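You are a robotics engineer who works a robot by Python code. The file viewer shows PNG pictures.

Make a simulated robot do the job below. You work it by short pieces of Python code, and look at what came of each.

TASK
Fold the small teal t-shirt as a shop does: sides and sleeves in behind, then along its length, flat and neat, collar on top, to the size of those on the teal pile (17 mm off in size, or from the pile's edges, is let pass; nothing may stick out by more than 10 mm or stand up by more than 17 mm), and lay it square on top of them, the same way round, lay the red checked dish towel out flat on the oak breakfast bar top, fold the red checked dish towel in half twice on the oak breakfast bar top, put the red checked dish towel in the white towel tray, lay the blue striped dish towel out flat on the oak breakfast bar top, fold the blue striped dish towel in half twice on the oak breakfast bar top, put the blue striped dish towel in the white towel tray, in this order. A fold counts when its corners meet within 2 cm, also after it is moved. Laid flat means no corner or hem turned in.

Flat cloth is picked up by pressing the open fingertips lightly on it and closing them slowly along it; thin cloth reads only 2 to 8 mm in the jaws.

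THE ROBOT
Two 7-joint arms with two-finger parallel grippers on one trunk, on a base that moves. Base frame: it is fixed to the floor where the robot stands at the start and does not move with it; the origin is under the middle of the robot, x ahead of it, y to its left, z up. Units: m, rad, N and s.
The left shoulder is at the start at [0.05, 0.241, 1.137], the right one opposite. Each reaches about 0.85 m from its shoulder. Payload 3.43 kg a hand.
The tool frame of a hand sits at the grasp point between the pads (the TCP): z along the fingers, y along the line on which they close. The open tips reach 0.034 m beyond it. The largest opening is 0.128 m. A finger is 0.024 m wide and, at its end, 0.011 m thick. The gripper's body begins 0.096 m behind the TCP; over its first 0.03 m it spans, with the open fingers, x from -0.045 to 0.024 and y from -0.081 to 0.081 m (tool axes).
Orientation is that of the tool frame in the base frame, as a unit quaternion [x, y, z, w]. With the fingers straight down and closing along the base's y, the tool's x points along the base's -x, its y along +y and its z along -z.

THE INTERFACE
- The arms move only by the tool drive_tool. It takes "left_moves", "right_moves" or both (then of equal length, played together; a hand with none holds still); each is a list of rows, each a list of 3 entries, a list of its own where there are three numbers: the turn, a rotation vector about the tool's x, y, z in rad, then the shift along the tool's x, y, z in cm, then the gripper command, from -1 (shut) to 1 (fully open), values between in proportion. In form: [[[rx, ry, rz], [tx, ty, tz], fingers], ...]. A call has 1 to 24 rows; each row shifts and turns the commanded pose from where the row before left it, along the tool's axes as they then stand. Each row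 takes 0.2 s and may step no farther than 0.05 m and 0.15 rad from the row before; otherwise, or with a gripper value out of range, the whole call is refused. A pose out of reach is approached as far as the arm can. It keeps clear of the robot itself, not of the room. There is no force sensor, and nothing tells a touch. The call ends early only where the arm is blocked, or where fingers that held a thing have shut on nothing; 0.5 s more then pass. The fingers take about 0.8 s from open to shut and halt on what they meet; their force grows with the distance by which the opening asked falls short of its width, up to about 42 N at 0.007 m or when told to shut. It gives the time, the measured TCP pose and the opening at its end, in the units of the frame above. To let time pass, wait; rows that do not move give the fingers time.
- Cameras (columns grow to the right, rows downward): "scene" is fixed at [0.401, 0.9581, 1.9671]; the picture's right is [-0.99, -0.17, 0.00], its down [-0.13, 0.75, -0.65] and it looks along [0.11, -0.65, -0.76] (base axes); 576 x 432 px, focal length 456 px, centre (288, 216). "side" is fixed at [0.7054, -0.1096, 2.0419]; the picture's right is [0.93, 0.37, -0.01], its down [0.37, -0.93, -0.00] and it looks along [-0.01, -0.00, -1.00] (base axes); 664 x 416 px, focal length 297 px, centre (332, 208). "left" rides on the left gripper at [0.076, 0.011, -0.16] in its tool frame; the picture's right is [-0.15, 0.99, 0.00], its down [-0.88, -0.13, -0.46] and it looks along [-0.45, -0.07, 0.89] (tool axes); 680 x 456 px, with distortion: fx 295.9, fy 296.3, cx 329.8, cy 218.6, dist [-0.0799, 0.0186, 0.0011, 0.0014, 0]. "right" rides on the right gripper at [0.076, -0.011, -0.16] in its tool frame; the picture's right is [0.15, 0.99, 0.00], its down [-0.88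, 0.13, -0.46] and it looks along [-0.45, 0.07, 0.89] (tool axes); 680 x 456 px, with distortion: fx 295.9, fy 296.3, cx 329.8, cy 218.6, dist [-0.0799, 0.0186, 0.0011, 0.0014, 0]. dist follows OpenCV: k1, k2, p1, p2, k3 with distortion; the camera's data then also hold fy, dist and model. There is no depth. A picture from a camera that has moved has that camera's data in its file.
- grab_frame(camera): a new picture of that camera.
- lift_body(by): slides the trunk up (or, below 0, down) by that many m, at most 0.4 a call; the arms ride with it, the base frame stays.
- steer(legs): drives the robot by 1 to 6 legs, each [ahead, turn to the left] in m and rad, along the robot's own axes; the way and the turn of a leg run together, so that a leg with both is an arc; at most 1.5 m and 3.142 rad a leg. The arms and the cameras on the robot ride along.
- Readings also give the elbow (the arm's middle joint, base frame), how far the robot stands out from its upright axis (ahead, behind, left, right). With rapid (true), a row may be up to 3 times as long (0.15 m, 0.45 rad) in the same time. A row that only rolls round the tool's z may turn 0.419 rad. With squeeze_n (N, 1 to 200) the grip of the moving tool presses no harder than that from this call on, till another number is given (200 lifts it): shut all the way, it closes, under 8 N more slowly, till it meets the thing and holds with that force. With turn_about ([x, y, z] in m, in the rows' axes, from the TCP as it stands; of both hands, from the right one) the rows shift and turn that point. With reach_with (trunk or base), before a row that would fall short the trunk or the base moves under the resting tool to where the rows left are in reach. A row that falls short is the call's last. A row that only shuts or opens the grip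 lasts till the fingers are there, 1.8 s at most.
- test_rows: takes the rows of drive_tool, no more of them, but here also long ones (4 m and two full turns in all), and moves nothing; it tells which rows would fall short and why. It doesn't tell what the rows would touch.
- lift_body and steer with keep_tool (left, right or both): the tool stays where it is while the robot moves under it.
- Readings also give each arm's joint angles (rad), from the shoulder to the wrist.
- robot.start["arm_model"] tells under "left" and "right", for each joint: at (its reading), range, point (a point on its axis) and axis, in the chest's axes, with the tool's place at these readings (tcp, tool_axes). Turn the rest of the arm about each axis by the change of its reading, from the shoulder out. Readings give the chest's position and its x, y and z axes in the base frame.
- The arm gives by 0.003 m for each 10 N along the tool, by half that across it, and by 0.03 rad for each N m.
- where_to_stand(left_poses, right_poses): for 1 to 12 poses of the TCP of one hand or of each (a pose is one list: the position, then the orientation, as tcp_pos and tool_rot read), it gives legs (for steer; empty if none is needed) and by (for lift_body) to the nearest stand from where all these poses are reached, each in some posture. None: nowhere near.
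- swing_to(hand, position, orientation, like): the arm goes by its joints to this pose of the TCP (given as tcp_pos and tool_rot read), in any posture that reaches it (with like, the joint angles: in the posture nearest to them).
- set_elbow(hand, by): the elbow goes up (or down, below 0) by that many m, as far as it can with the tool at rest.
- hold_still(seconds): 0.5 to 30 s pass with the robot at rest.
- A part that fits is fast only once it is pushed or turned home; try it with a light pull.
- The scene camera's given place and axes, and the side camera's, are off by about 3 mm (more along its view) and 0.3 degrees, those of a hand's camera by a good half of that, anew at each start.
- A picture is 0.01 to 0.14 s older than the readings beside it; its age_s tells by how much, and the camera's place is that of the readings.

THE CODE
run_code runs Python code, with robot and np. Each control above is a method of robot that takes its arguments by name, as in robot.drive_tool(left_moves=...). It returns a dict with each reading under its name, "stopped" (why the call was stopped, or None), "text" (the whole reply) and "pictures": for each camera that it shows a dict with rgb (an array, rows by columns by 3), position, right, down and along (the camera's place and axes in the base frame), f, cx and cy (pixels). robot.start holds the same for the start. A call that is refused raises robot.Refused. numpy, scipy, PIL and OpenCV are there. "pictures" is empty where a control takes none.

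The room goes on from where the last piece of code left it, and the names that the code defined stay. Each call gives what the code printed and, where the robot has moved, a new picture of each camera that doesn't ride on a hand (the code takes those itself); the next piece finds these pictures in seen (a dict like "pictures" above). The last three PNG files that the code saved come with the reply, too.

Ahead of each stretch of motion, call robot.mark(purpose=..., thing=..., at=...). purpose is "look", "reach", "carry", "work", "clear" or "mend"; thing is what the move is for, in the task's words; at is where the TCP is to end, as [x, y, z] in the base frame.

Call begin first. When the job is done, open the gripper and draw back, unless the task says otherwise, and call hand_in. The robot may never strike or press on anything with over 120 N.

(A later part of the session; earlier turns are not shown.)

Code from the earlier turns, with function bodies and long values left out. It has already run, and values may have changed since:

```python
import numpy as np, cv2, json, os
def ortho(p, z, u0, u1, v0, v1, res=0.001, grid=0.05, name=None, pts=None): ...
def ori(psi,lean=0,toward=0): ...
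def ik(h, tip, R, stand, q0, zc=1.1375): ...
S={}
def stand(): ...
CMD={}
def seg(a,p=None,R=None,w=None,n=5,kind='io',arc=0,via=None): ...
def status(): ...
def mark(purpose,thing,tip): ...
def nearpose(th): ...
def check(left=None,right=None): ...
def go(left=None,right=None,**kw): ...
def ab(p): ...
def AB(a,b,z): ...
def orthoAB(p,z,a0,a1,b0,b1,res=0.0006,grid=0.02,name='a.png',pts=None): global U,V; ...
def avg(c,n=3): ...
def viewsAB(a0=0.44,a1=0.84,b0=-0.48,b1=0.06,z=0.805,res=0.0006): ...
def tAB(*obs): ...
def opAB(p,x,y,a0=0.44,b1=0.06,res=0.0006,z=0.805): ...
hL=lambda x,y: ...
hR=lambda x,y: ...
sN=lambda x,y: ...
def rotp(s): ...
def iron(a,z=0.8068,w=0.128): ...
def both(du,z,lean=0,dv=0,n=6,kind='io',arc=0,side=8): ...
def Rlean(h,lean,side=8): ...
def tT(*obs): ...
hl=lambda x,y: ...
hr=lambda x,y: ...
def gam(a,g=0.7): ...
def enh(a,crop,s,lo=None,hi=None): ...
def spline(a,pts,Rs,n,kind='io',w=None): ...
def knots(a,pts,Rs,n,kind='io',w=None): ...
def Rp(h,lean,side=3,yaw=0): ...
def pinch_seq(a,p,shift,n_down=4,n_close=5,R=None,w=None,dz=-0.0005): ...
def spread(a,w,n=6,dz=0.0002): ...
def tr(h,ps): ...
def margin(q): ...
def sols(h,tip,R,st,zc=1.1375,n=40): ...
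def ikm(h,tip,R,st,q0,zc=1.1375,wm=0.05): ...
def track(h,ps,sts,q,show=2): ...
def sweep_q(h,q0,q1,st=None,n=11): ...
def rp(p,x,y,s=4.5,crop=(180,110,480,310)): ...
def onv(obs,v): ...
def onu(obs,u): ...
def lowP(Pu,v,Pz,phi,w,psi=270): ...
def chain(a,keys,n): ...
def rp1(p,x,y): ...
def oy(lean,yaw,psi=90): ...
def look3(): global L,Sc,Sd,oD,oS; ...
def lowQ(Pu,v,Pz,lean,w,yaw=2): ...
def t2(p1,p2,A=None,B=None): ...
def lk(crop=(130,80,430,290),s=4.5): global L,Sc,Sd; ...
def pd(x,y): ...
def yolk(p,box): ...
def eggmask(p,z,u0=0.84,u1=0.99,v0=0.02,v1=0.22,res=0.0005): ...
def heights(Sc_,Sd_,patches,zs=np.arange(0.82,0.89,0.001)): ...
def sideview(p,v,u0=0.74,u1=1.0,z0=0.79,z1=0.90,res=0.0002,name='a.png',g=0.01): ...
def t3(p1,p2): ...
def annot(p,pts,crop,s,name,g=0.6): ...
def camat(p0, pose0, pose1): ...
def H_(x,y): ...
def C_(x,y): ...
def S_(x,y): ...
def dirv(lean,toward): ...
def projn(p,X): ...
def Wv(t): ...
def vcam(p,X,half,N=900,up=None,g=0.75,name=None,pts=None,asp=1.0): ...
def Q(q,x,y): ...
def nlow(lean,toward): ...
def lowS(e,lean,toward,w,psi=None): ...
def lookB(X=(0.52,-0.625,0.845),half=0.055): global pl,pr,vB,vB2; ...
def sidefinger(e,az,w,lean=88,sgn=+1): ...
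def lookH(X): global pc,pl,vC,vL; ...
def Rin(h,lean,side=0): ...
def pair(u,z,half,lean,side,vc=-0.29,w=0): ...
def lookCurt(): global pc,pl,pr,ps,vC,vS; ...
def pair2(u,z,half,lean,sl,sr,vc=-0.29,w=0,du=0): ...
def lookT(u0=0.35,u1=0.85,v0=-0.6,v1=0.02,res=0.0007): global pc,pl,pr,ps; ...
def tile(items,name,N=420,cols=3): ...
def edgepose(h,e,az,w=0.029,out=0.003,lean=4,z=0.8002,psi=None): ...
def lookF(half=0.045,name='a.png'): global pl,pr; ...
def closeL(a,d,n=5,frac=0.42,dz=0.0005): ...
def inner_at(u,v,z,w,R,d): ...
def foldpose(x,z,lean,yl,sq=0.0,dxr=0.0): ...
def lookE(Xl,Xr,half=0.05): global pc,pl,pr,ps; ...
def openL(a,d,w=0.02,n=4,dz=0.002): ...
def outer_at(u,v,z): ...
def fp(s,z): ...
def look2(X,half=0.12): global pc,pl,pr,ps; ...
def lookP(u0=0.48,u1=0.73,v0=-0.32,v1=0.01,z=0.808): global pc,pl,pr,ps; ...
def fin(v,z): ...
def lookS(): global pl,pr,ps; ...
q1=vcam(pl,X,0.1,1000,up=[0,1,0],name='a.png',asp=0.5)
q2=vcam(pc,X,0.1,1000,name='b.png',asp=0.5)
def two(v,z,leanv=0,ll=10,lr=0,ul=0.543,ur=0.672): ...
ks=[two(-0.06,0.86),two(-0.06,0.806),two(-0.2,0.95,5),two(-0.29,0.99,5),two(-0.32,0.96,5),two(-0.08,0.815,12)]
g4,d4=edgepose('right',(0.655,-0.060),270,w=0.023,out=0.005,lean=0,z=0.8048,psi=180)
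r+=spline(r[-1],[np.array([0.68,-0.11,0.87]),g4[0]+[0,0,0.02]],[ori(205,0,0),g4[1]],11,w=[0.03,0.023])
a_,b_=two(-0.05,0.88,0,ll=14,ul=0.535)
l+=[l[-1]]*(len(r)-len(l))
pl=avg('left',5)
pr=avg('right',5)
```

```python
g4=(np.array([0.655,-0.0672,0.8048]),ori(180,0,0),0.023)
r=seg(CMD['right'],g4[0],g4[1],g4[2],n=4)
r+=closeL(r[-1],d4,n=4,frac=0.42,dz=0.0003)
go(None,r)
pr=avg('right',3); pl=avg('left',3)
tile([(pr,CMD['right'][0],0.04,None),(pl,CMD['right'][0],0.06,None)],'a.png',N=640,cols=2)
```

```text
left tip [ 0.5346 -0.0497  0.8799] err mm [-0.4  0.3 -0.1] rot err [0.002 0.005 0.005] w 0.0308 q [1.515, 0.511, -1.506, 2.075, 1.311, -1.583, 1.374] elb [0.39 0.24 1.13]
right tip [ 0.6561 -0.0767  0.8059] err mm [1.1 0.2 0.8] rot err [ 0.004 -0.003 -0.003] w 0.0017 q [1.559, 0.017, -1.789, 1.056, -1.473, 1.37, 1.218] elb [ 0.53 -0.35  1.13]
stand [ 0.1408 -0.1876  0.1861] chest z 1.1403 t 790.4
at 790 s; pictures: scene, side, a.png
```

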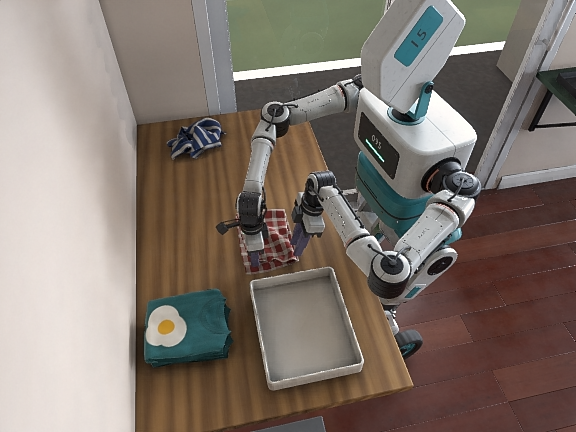

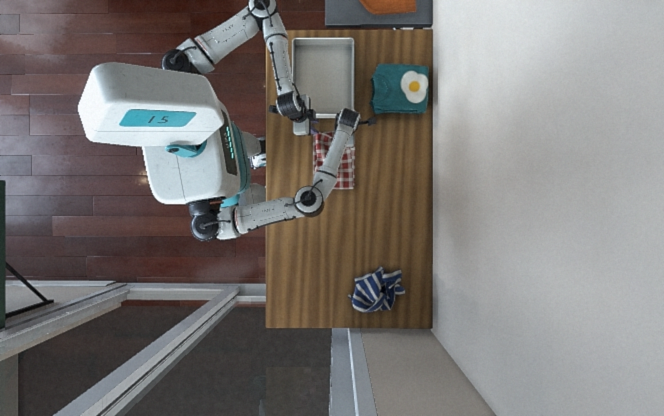

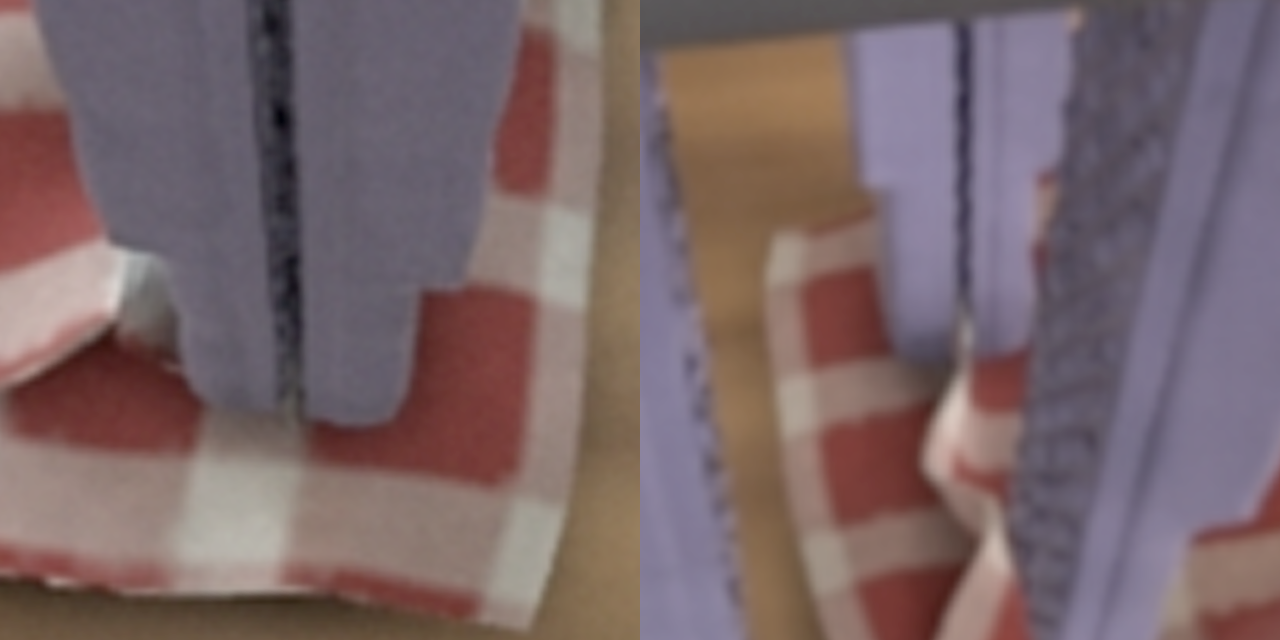

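```python
P=CMD['right'][0]
r=spline(CMD['right'],[P+[0.002,0.003,0.006],np.array([0.6745,-0.049,0.8105])],[ori(180,0,0),ori(180,2,270)],7)
print(check(None,r))
go(None,r)
pr=avg('right',4); pl=avg('left',4)
ortho(pr,0.806,0.56,0.72,-0.30,-0.01,res=0.0003,grid=0.02,name='a.png')
ortho(pl,0.808,0.49,0.70,-0.30,-0.01,res=0.0003,grid=0.02,name='b.png')
```

```text
every row is in reach
left tip [ 0.5347 -0.0498  0.88  ] err mm [-0.3  0.2 -0. ] rot err [0.002 0.005 0.005] w 0.0308 q [1.515, 0.51, -1.506, 2.075, 1.311, -1.583, 1.374] elb [0.39 0.24 1.13]
right tip [ 0.6752 -0.0491  0.8104] err mm [ 0.7 -0.1 -0.1] rot err [0.003 0.002 0.006] w 0.0017 q [1.536, -0.176, -1.782, 0.71, -1.452, 1.44, 1.063] elb [ 0.51 -0.29  1.12]
stand [ 0.1408 -0.1876  0.1861] chest z 1.1403 t 792.1
at 792 s; pictures: scene, side, a.png, b.png
```

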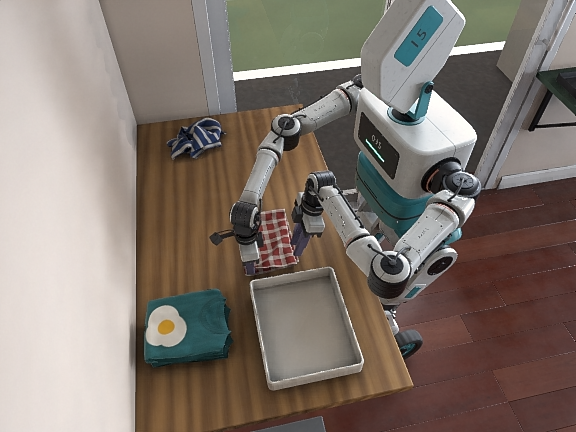

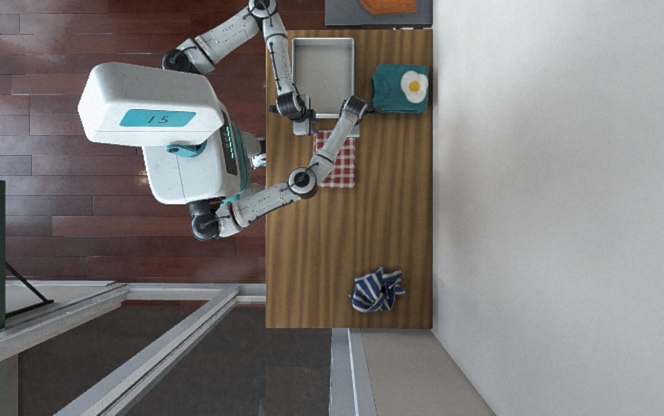

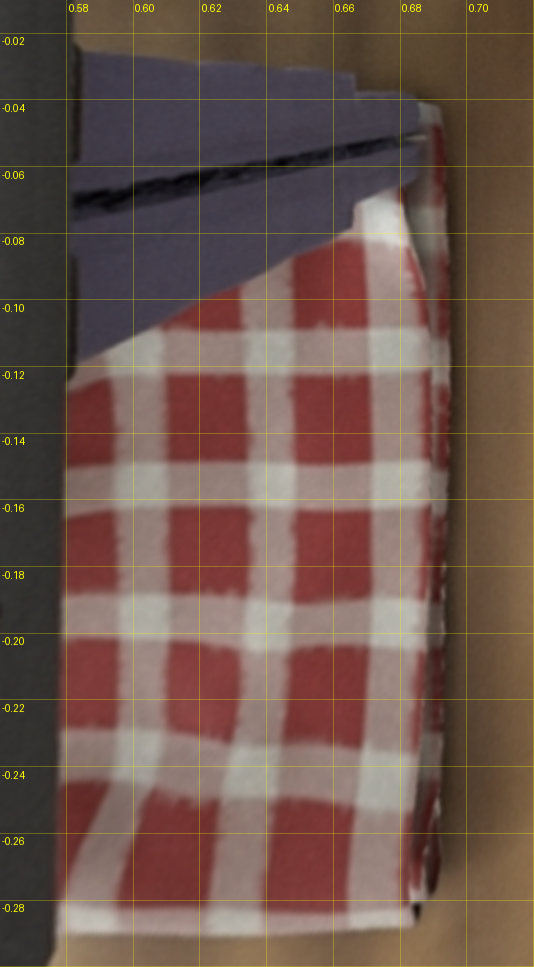

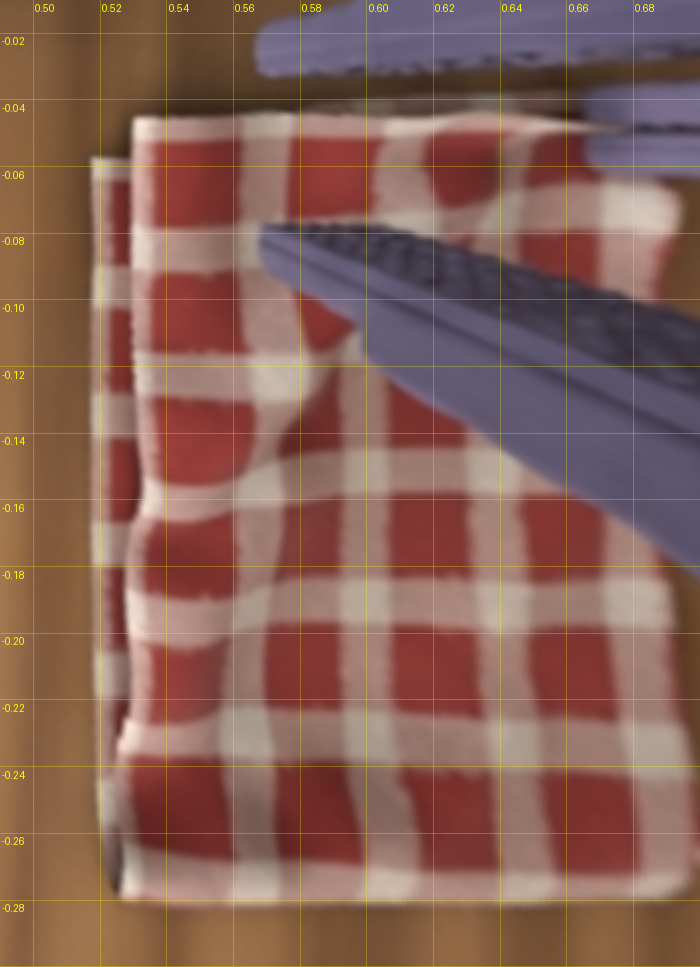

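```python
dv=np.array([0,1.0,0])
r=openL(CMD['right'],dv,0.022,n=3,dz=-0.002)
r+=seg(r[-1],r[-1][0]+[0,0.006,0.002],None,0.024,n=2,kind='l')
r+=spline(r[-1],[r[-1][0]+[0,-0.003,0.05],np.array([0.70,-0.40,0.97])],[ori(185,2,270),ori(262,22,85)],12,w=[0.03,0.04])
def Lpose(e_in,w,lean,az=270,psi=0):
    """pose from the INNER finger's tip edge e_in; fingers lean toward az (inward), so the outer finger is the lower one"""
    return (np.array(e_in,float)+w/2*nlow(lean,az),ori(psi,lean,az),w)
gp=Lpose([0.612,-0.074,0.83],0.038,6.5)
l=[CMD['left']]*9+seg(CMD['left'],gp[0],gp[1],0.038,n=8)
print(check(l,r))
mark('mend','red checked dish towel, top half',gp[0])
go(l,r)
pr=avg('right',4); pl=avg('left',4)
ortho(pl,0.805,0.50,0.72,-0.14,-0.0,res=0.00025,grid=0.01,name='a.png')
ortho(pr,0.806,0.49,0.72,-0.31,-0.01,res=0.00035,grid=0.02,name='b.png')
```

```text
every row is in reach
left tip [ 0.6112 -0.0546  0.8281] err mm [-0.8  0.5  0.3] rot err [-0.002  0.002 -0.   ] w 0.0369 q [1.405, 0.37, -1.475, 1.478, 1.485, -1.503, 0.913] elb [0.41 0.2  1.09]
right tip [ 0.7002 -0.4     0.9708] err mm [0.2 0.  0.8] rot err [ 0.002 -0.004 -0.004] w 0.0388 q [1.667, 1.094, -1.45, 1.501, -1.246, 1.527, -0.805] elb [ 0.44 -0.65  1.16]
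stand [ 0.1408 -0.1876  0.1861] chest z 1.1402 t 797.1
at 797 s; pictures: scene, side, a.png, b.png
```

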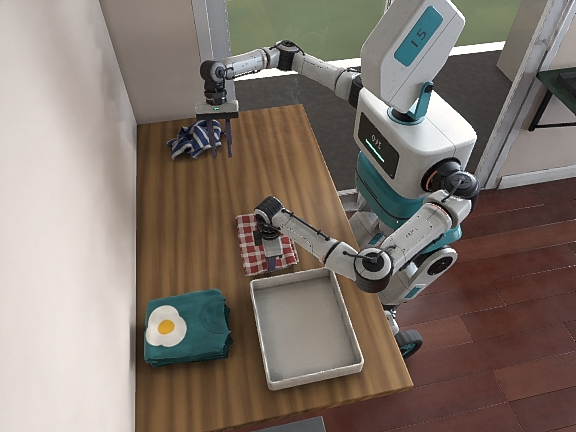

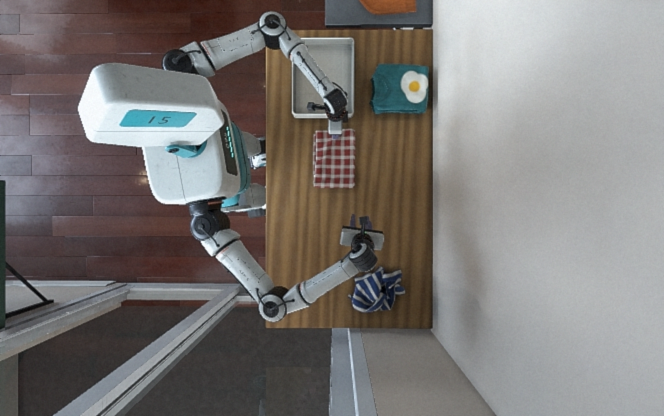

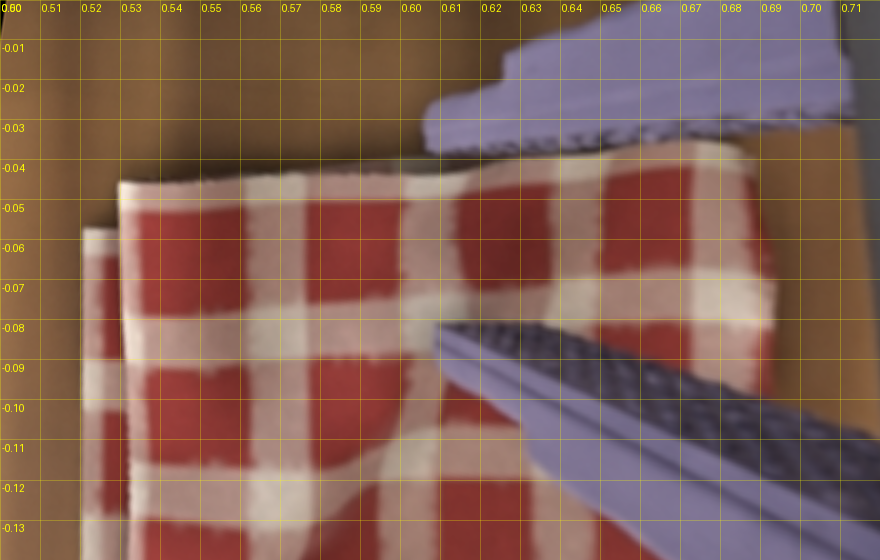

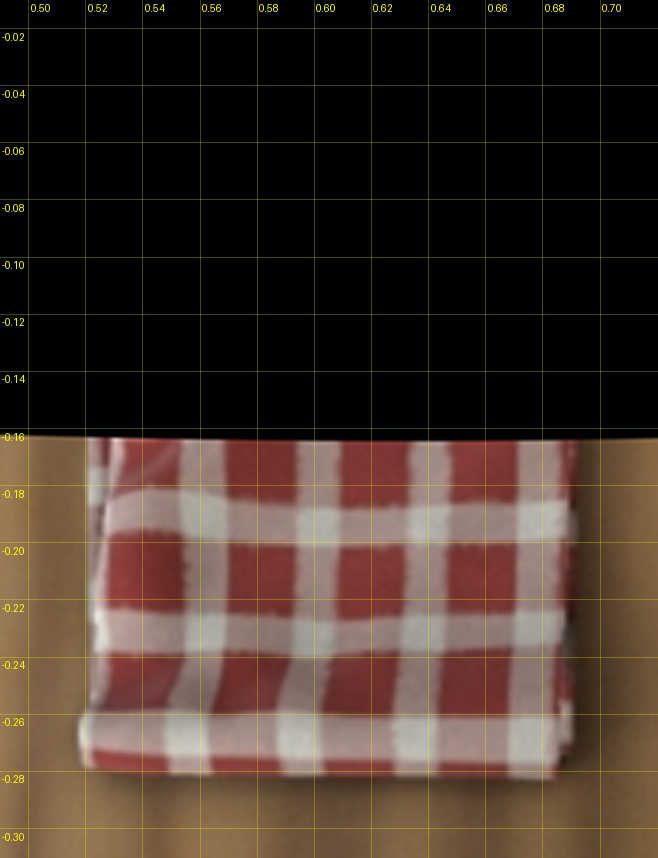

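```python
gp=Lpose([0.6125,-0.0735,0.8037],0.038,6.5)
l=seg(CMD['left'],gp[0],gp[1],0.038,n=5)
for w_,ln_,vv in [(0.032,6.5,-0.0735),(0.026,4,-0.073),(0.020,0,-0.0725),(0.013,-3,-0.072),(0.006,-3,-0.0715),(0.0,-3,-0.071),(0.0,-3,-0.071)]:
    l.append(Lpose([0.6125,vv,0.8037],w_,ln_))
go(l,None)
pl=avg('left',3); pc=avg('scene',5)
tile([(pl,CMD['left'][0],0.05,None),(pc,CMD['left'][0],0.1,None)],'a.png',N=640,cols=2)
```

```text
left tip [ 0.6122 -0.0699  0.8048] err mm [-0.3  1.1  1.1] rot err [0.001 0.002 0.002] w 0.0047 q [1.41, 0.208, -1.555, 1.384, 1.391, -1.573, 0.997] elb [0.43 0.16 1.09]
right tip [ 0.7003 -0.3998  0.9706] err mm [0.3 0.2 0.6] rot err [-0.002 -0.004 -0.006] w 0.0388 q [1.669, 1.091, -1.452, 1.503, -1.25, 1.527, -0.801] elb [ 0.44 -0.65  1.16]
stand [ 0.1408 -0.1876  0.1861] chest z 1.1402 t 799.7
at 800 s; pictures: scene, side, a.png
```

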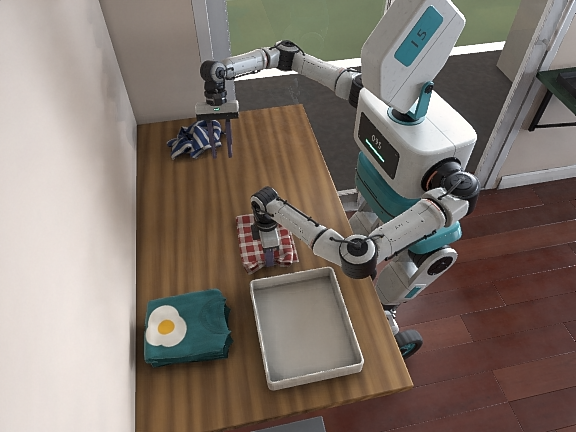

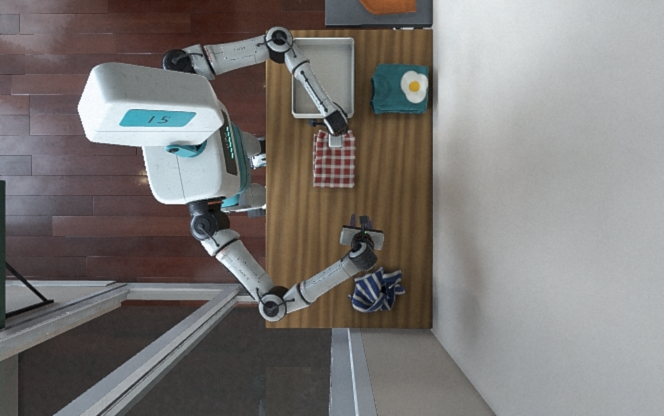

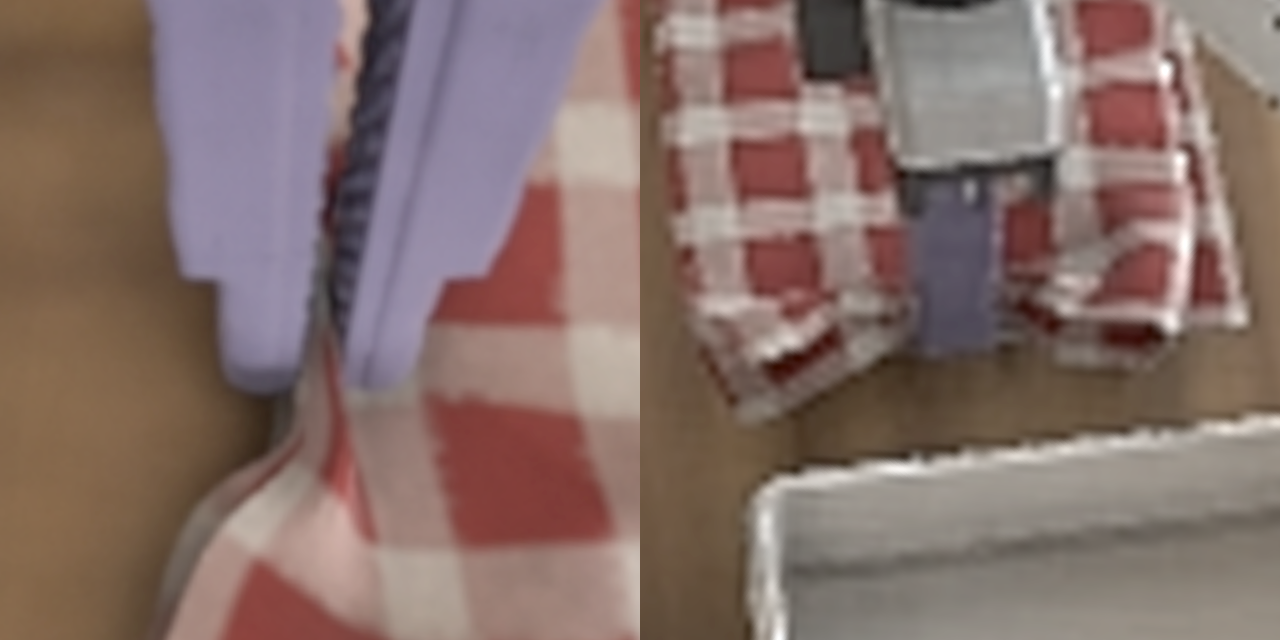

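```python
status()
```

```text
left tip [ 0.6122 -0.0699  0.8048] err mm [-0.3  1.1  1.1] rot err [0.001 0.002 0.002] w 0.0047 q [1.41, 0.208, -1.555, 1.384, 1.391, -1.573, 0.997] elb [0.43 0.16 1.09]
right tip [ 0.7003 -0.3998  0.9706] err mm [0.3 0.2 0.6] rot err [-0.002 -0.004 -0.006] w 0.0388 q [1.669, 1.091, -1.452, 1.503, -1.25, 1.527, -0.801] elb [ 0.44 -0.65  1.16]
stand [ 0.1408 -0.1876  0.1861] chest z 1.1402 t 799.7
at 800 s; pictures: none, as the robot has not moved
```

```python
print(CMD['left'][0],CMD['left'][2])
mark('work','red checked dish towel',[0.612,-0.085,0.84])
a=CMD['left']
L=seg(a,[0.612,-0.085,0.84],ori(0,0,270),0.0,n=4)
r=go(L)
status()
lookT(0.42,0.82,-0.42,0.06,0.0006)
```

```text
[ 0.6125 -0.071   0.8037] 0.0
left tip [ 0.612  -0.0846  0.8404] err mm [-0.   0.4  0.4] rot err [ 0.001  0.004 -0.001] w 0.0047 q [1.459, 0.213, -1.513, 1.403, 1.461, -1.588, 1.002] elb [0.43 0.16 1.11]
right tip [ 0.7003 -0.3999  0.9705] err mm [0.3 0.1 0.5] rot err [-0.002 -0.001 -0.005] w 0.0388 q [1.676, 1.093, -1.464, 1.503, -1.246, 1.522, -0.803] elb [ 0.44 -0.65  1.16]
stand [ 0.1408 -0.1876  0.1861] chest z 1.1413 t 801.1
left tip [ 0.612  -0.0846  0.8404] err mm [-0.   0.4  0.4] rot err [ 0.001  0.004 -0.001] w 0.0047 q [1.459, 0.213, -1.513, 1.403, 1.461, -1.588, 1.002] elb [0.43 0.16 1.11]
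right tip [ 0.7003 -0.3999  0.9705] err mm [0.3 0.1 0.5] rot err [-0.002 -0.001 -0.005] w 0.0388 q [1.676, 1.093, -1.464, 1.503, -1.246, 1.522, -0.803] elb [ 0.44 -0.65  1.16]
stand [ 0.1408 -0.1876  0.1861] chest z 1.1413 t 801.1
at 801 s; pictures: scene, side, a.png, b.png, c.png
```

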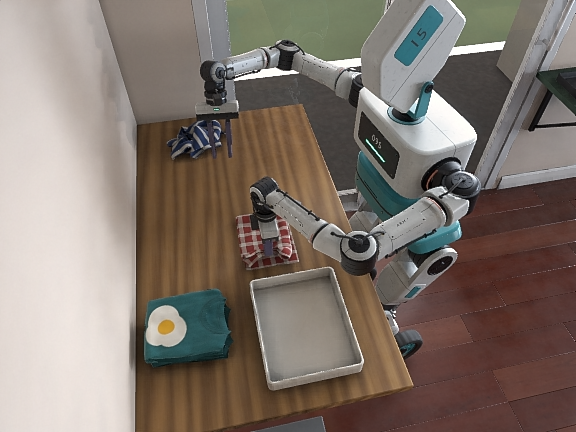

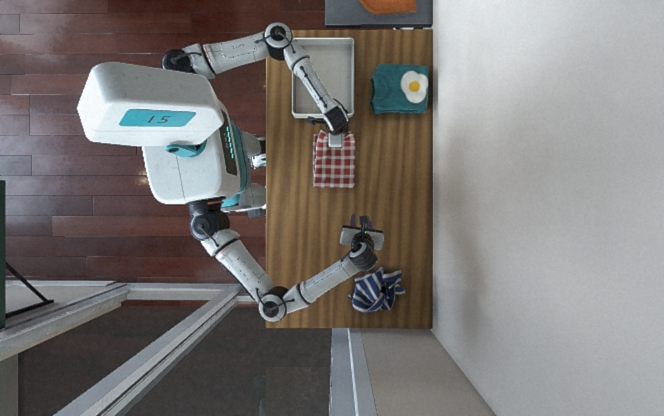

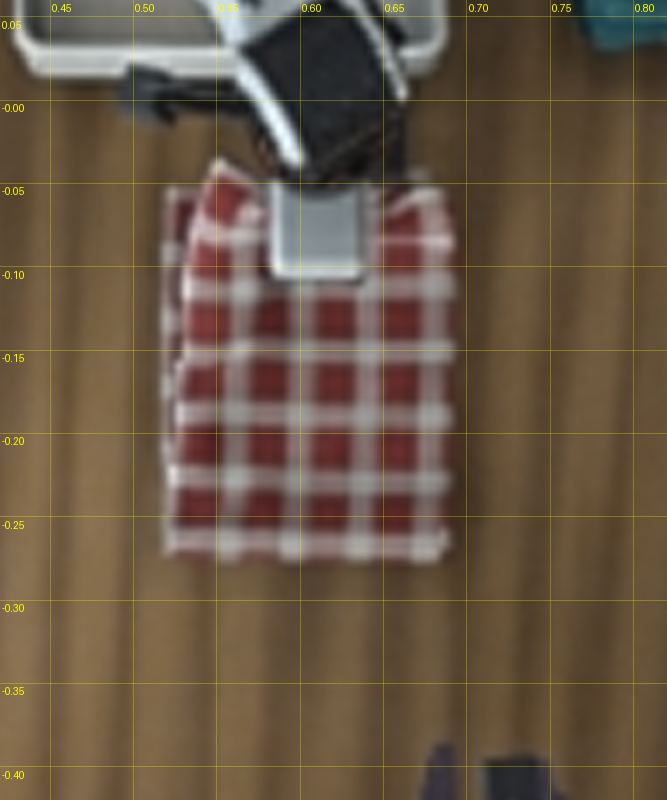

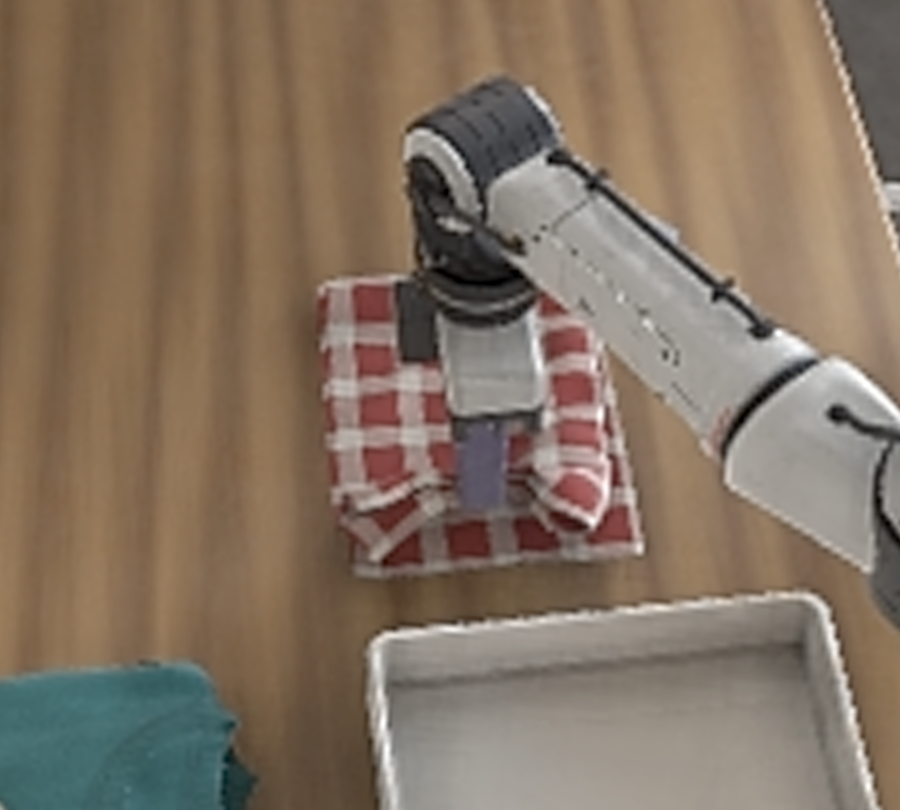

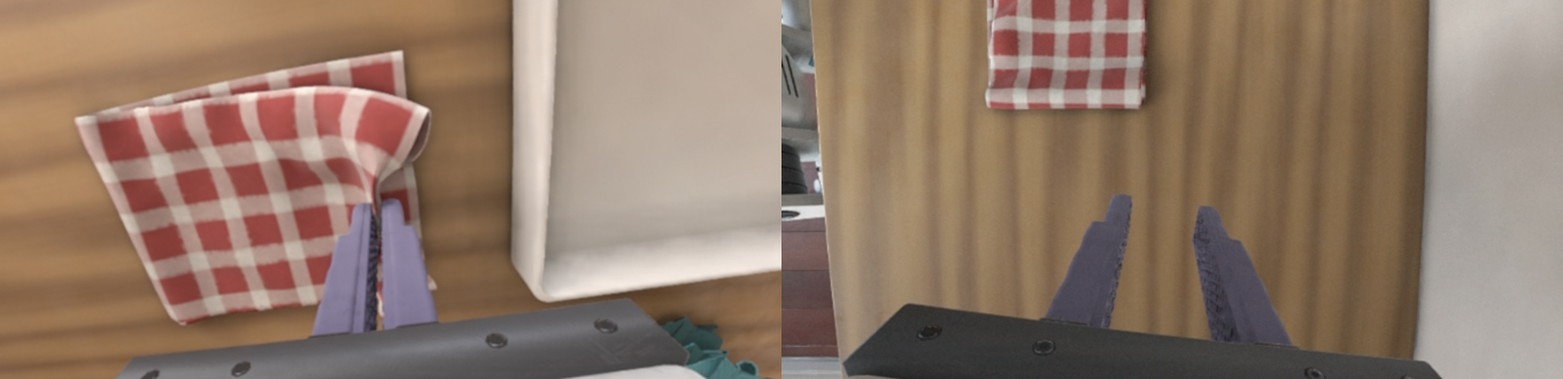

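```python
lookH([0.60,-0.075,0.825])
vcam(pr,[0.6,-0.2,0.81],0.15,900,name='c.png',asp=0.8)
```

```text
at 801 s; pictures: a.png, b.png, c.png
```

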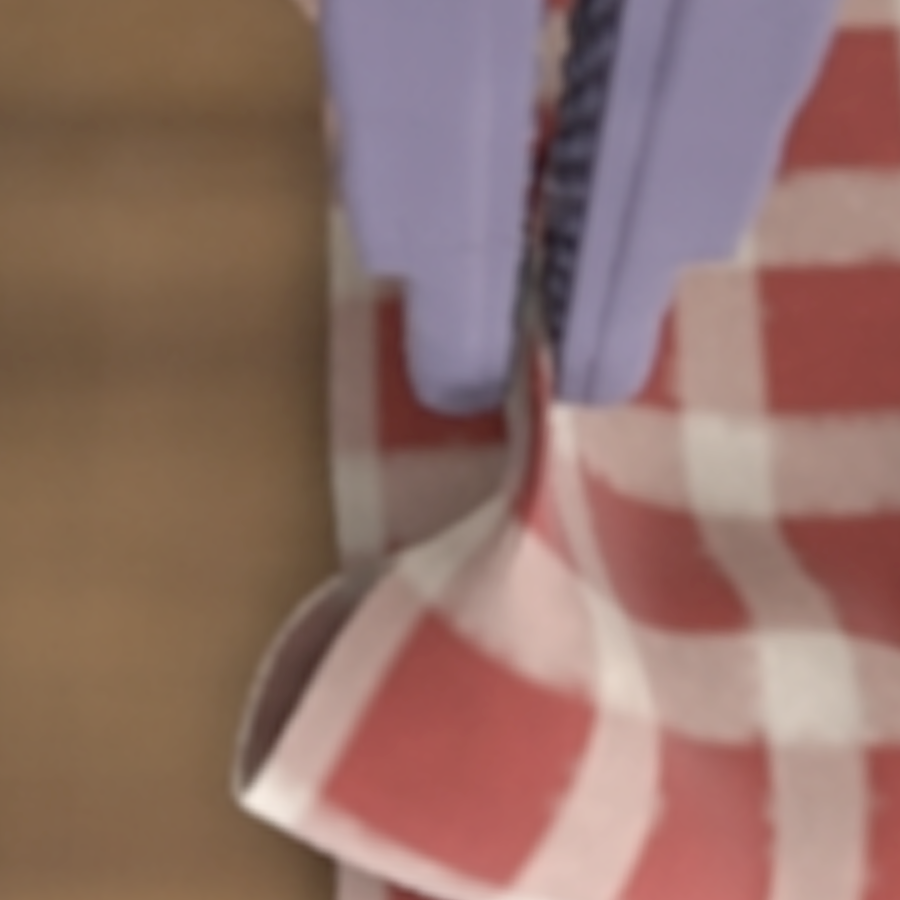

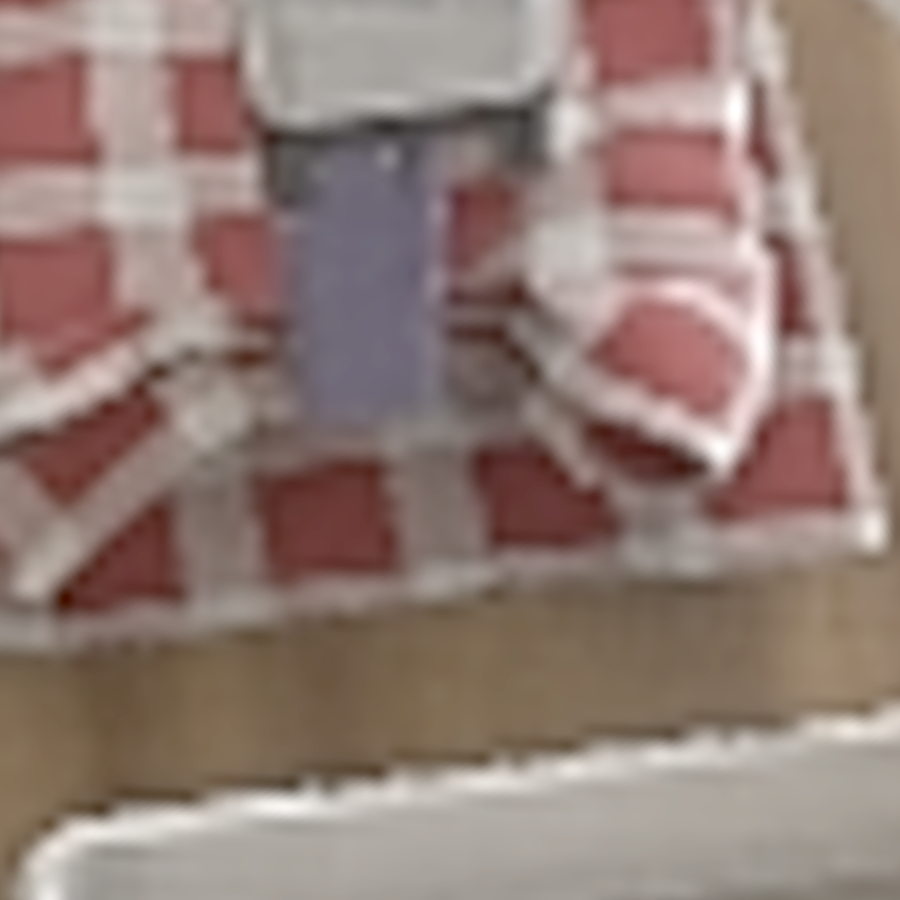

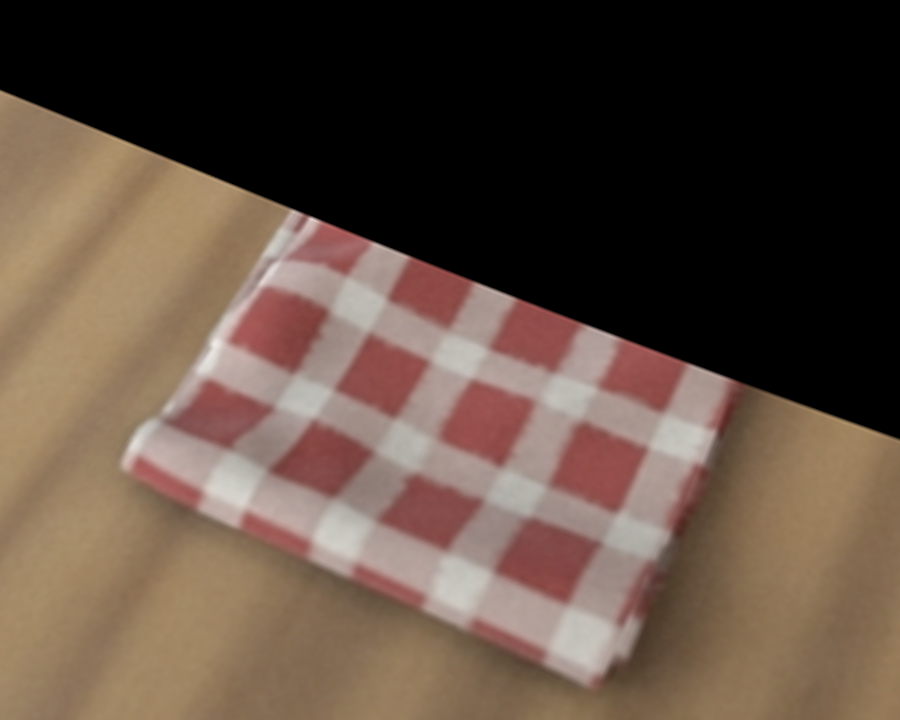

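```python
mark('work','red checked dish towel',[0.608,-0.115,0.835])
a=CMD['left']
pts=[[0.612,-0.15,0.93],[0.611,-0.24,0.985],[0.61,-0.29,0.955],[0.609,-0.25,0.905],[0.608,-0.18,0.865],[0.608,-0.115,0.835]]
Rs=[ori(0,l,270) for l in (6,10,12,18,22,24)]
L=spline(a,pts,Rs,22)
print(check(L))
```

```text
every row is in reach
at 801 s; pictures: scene, side
```

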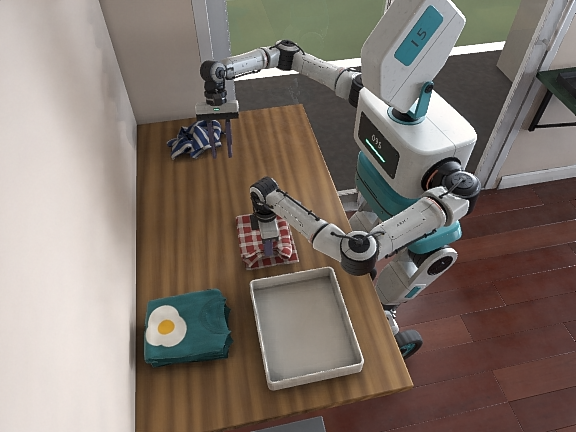

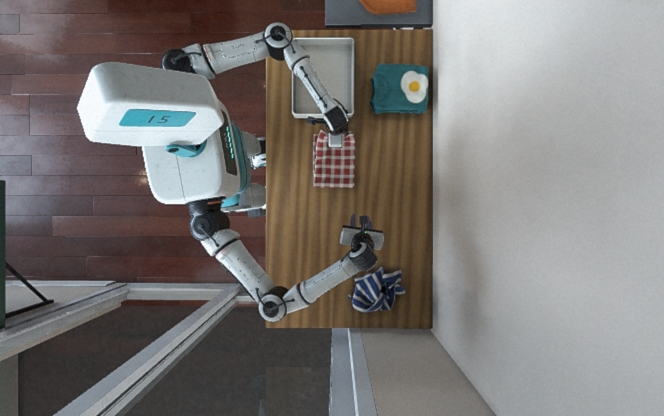

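```python
r=go(L)
status()
lookT(0.42,0.82,-0.42,0.06,0.0006)
```

```text
left tip [ 0.6072 -0.1142  0.8357] err mm [-0.8  0.8  0.7] rot err [-0.001  0.005 -0.001] w 0.0046 q [1.286, 0.41, -1.349, 1.503, 1.581, -1.339, 0.848] elb [0.4  0.21 1.06]
right tip [ 0.7005 -0.3998  0.9705] err mm [0.5 0.2 0.5] rot err [-0.002 -0.004 -0.006] w 0.0388 q [1.682, 1.093, -1.47, 1.501, -1.243, 1.524, -0.803] elb [ 0.44 -0.65  1.16]
stand [ 0.1408 -0.1876  0.1861] chest z 1.1397 t 805.9
left tip [ 0.6072 -0.1142  0.8357] err mm [-0.8  0.8  0.7] rot err [-0.001  0.005 -0.001] w 0.0046 q [1.286, 0.41, -1.349, 1.503, 1.581, -1.339, 0.848] elb [0.4  0.21 1.06]
right tip [ 0.7005 -0.3998  0.9705] err mm [0.5 0.2 0.5] rot err [-0.002 -0.004 -0.006] w 0.0388 q [1.682, 1.093, -1.47, 1.501, -1.243, 1.524, -0.803] elb [ 0.44 -0.65  1.16]
stand [ 0.1408 -0.1876  0.1861] chest z 1.1397 t 805.9
at 806 s; pictures: scene, side, a.png, b.png, c.png
```

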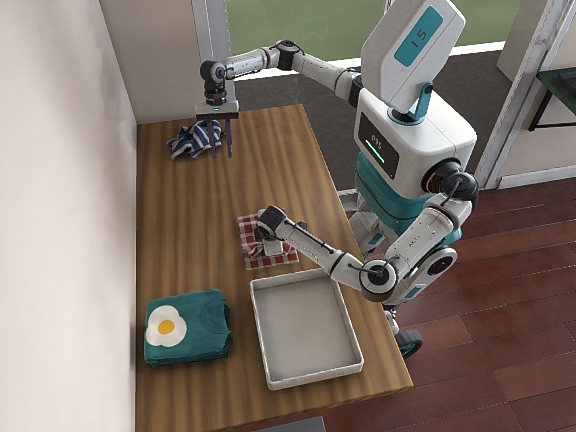

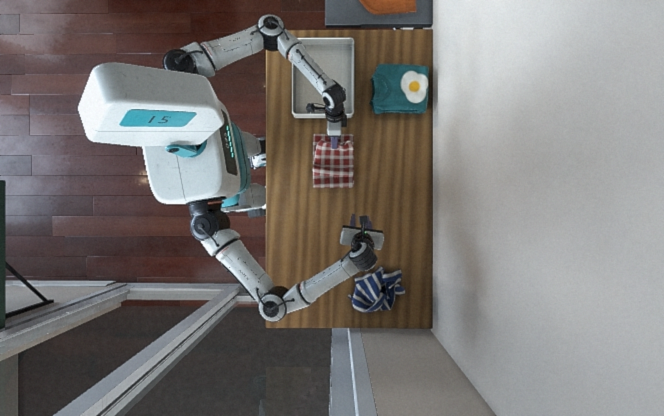

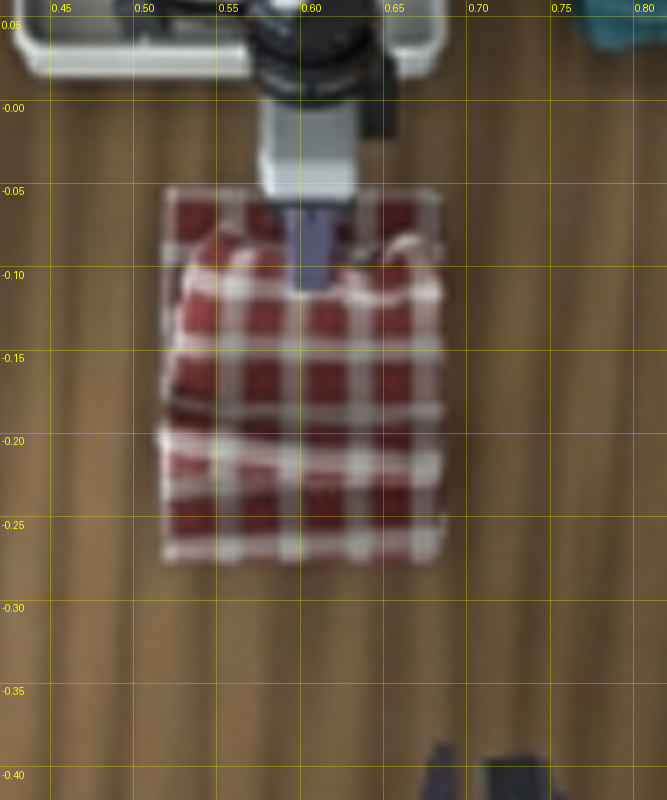

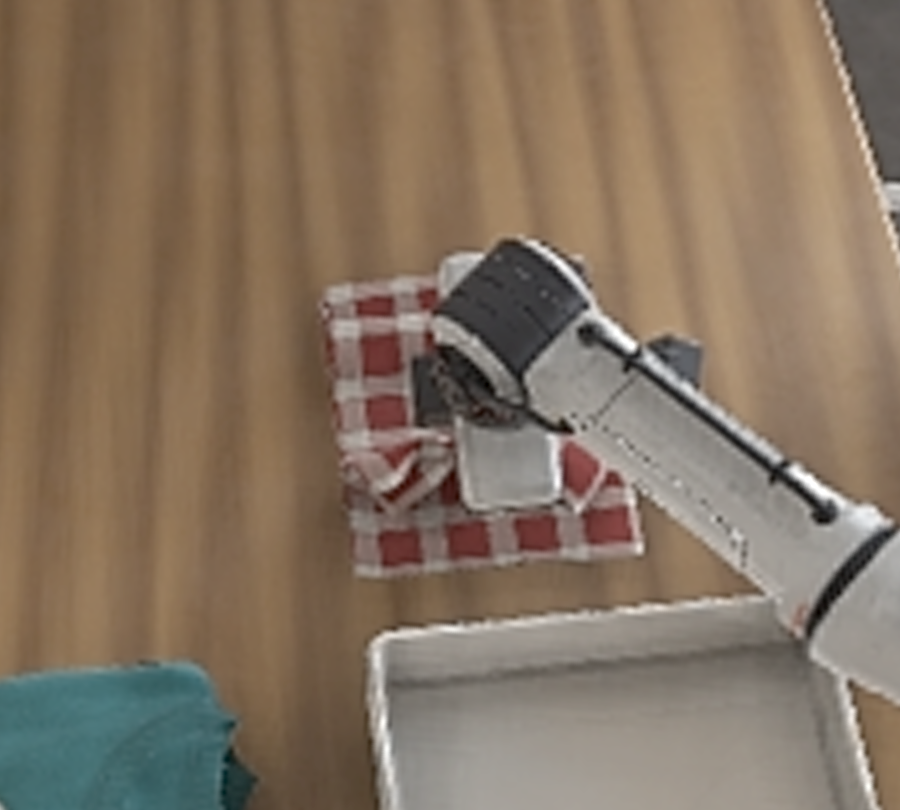

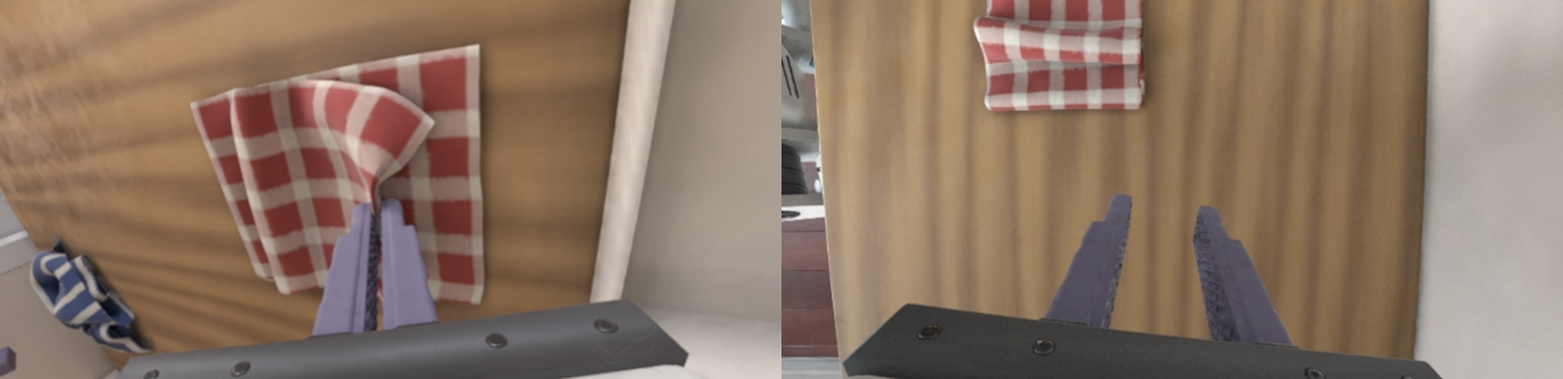

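```python
a=CMD['left']
pts=[[0.609,-0.17,0.945],[0.61,-0.27,1.005],[0.61,-0.35,0.995],[0.61,-0.395,0.965]]
Rs=[ori(0,l,270) for l in (22,22,24,26)]
L=spline(a,pts,Rs,14)
b=CMD['right']
R_=seg(b,[0.70,-0.55,1.0],ori(262,22,85),n=8)
print(check(L,R_))
```

```text
left hand would fall short: row 12, 13, 14 (row 12: the arm would meet the robot's body; short by 0.011 m and 0.0 rad; no clear posture reaches the last pose from here; it does with the tool turned by [-0.244, -0.105, 0.0] rad about the base axes; with reach_with the robot looks for a place from which the rows are in reach)
at 806 s; pictures: scene, side
```

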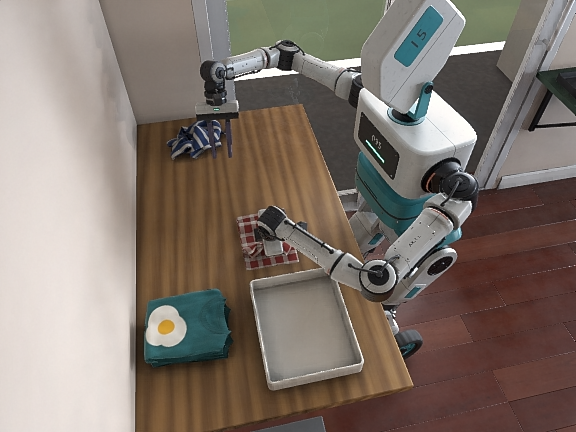

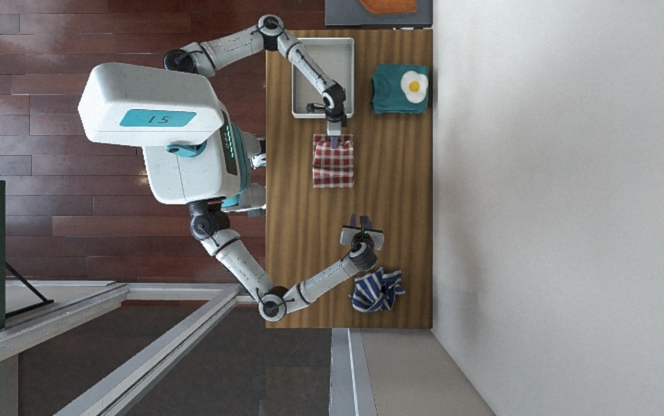

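```python
a=CMD['left']
pts=[[0.609,-0.17,0.945],[0.61,-0.26,1.003],[0.61,-0.33,1.0],[0.61,-0.378,0.975]]
Rs=[ori(0,l,270) for l in (24,25,28,30)]
L=spline(a,pts,Rs,14)
t=check(L,R_);print(t)
if 'every row' in t:
    mark('mend','red checked dish towel',pts[-1])
    r=go(L,R_); status()
    lookT(0.42,0.82,-0.48,0.0,0.0006)
```

```text
every row is in reach
left tip [ 0.6093 -0.3778  0.9749] err mm [-0.7  0.2 -0.1] rot err [ 0.005  0.001 -0.002] w 0.0044 q [1.56, -0.3, -1.286, 0.963, 1.648, -1.346, 1.058] elb [0.45 0.   1.14]
right tip [ 0.7002 -0.5498  0.9999] err mm [ 0.2  0.2 -0.1] rot err [-0.002 -0.001 -0.004] w 0.0388 q [1.752, 1.225, -1.456, 1.203, -1.243, 1.744, -1.182] elb [ 0.4  -0.68  1.17]
stand [ 0.1408 -0.1877  0.1861] chest z 1.1417 t 809.3
left tip [ 0.6093 -0.3778  0.9749] err mm [-0.7  0.2 -0.1] rot err [ 0.005  0.001 -0.002] w 0.0044 q [1.56, -0.3, -1.286, 0.963, 1.648, -1.346, 1.058] elb [0.45 0.   1.14]
right tip [ 0.7002 -0.5498  0.9999] err mm [ 0.2  0.2 -0.1] rot err [-0.002 -0.001 -0.004] w 0.0388 q [1.752, 1.225, -1.456, 1.203, -1.243, 1.744, -1.182] elb [ 0.4  -0.68  1.17]
stand [ 0.1408 -0.1877  0.1861] chest z 1.1417 t 809.3
at 810 s; pictures: scene, side, a.png, b.png, c.png
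```

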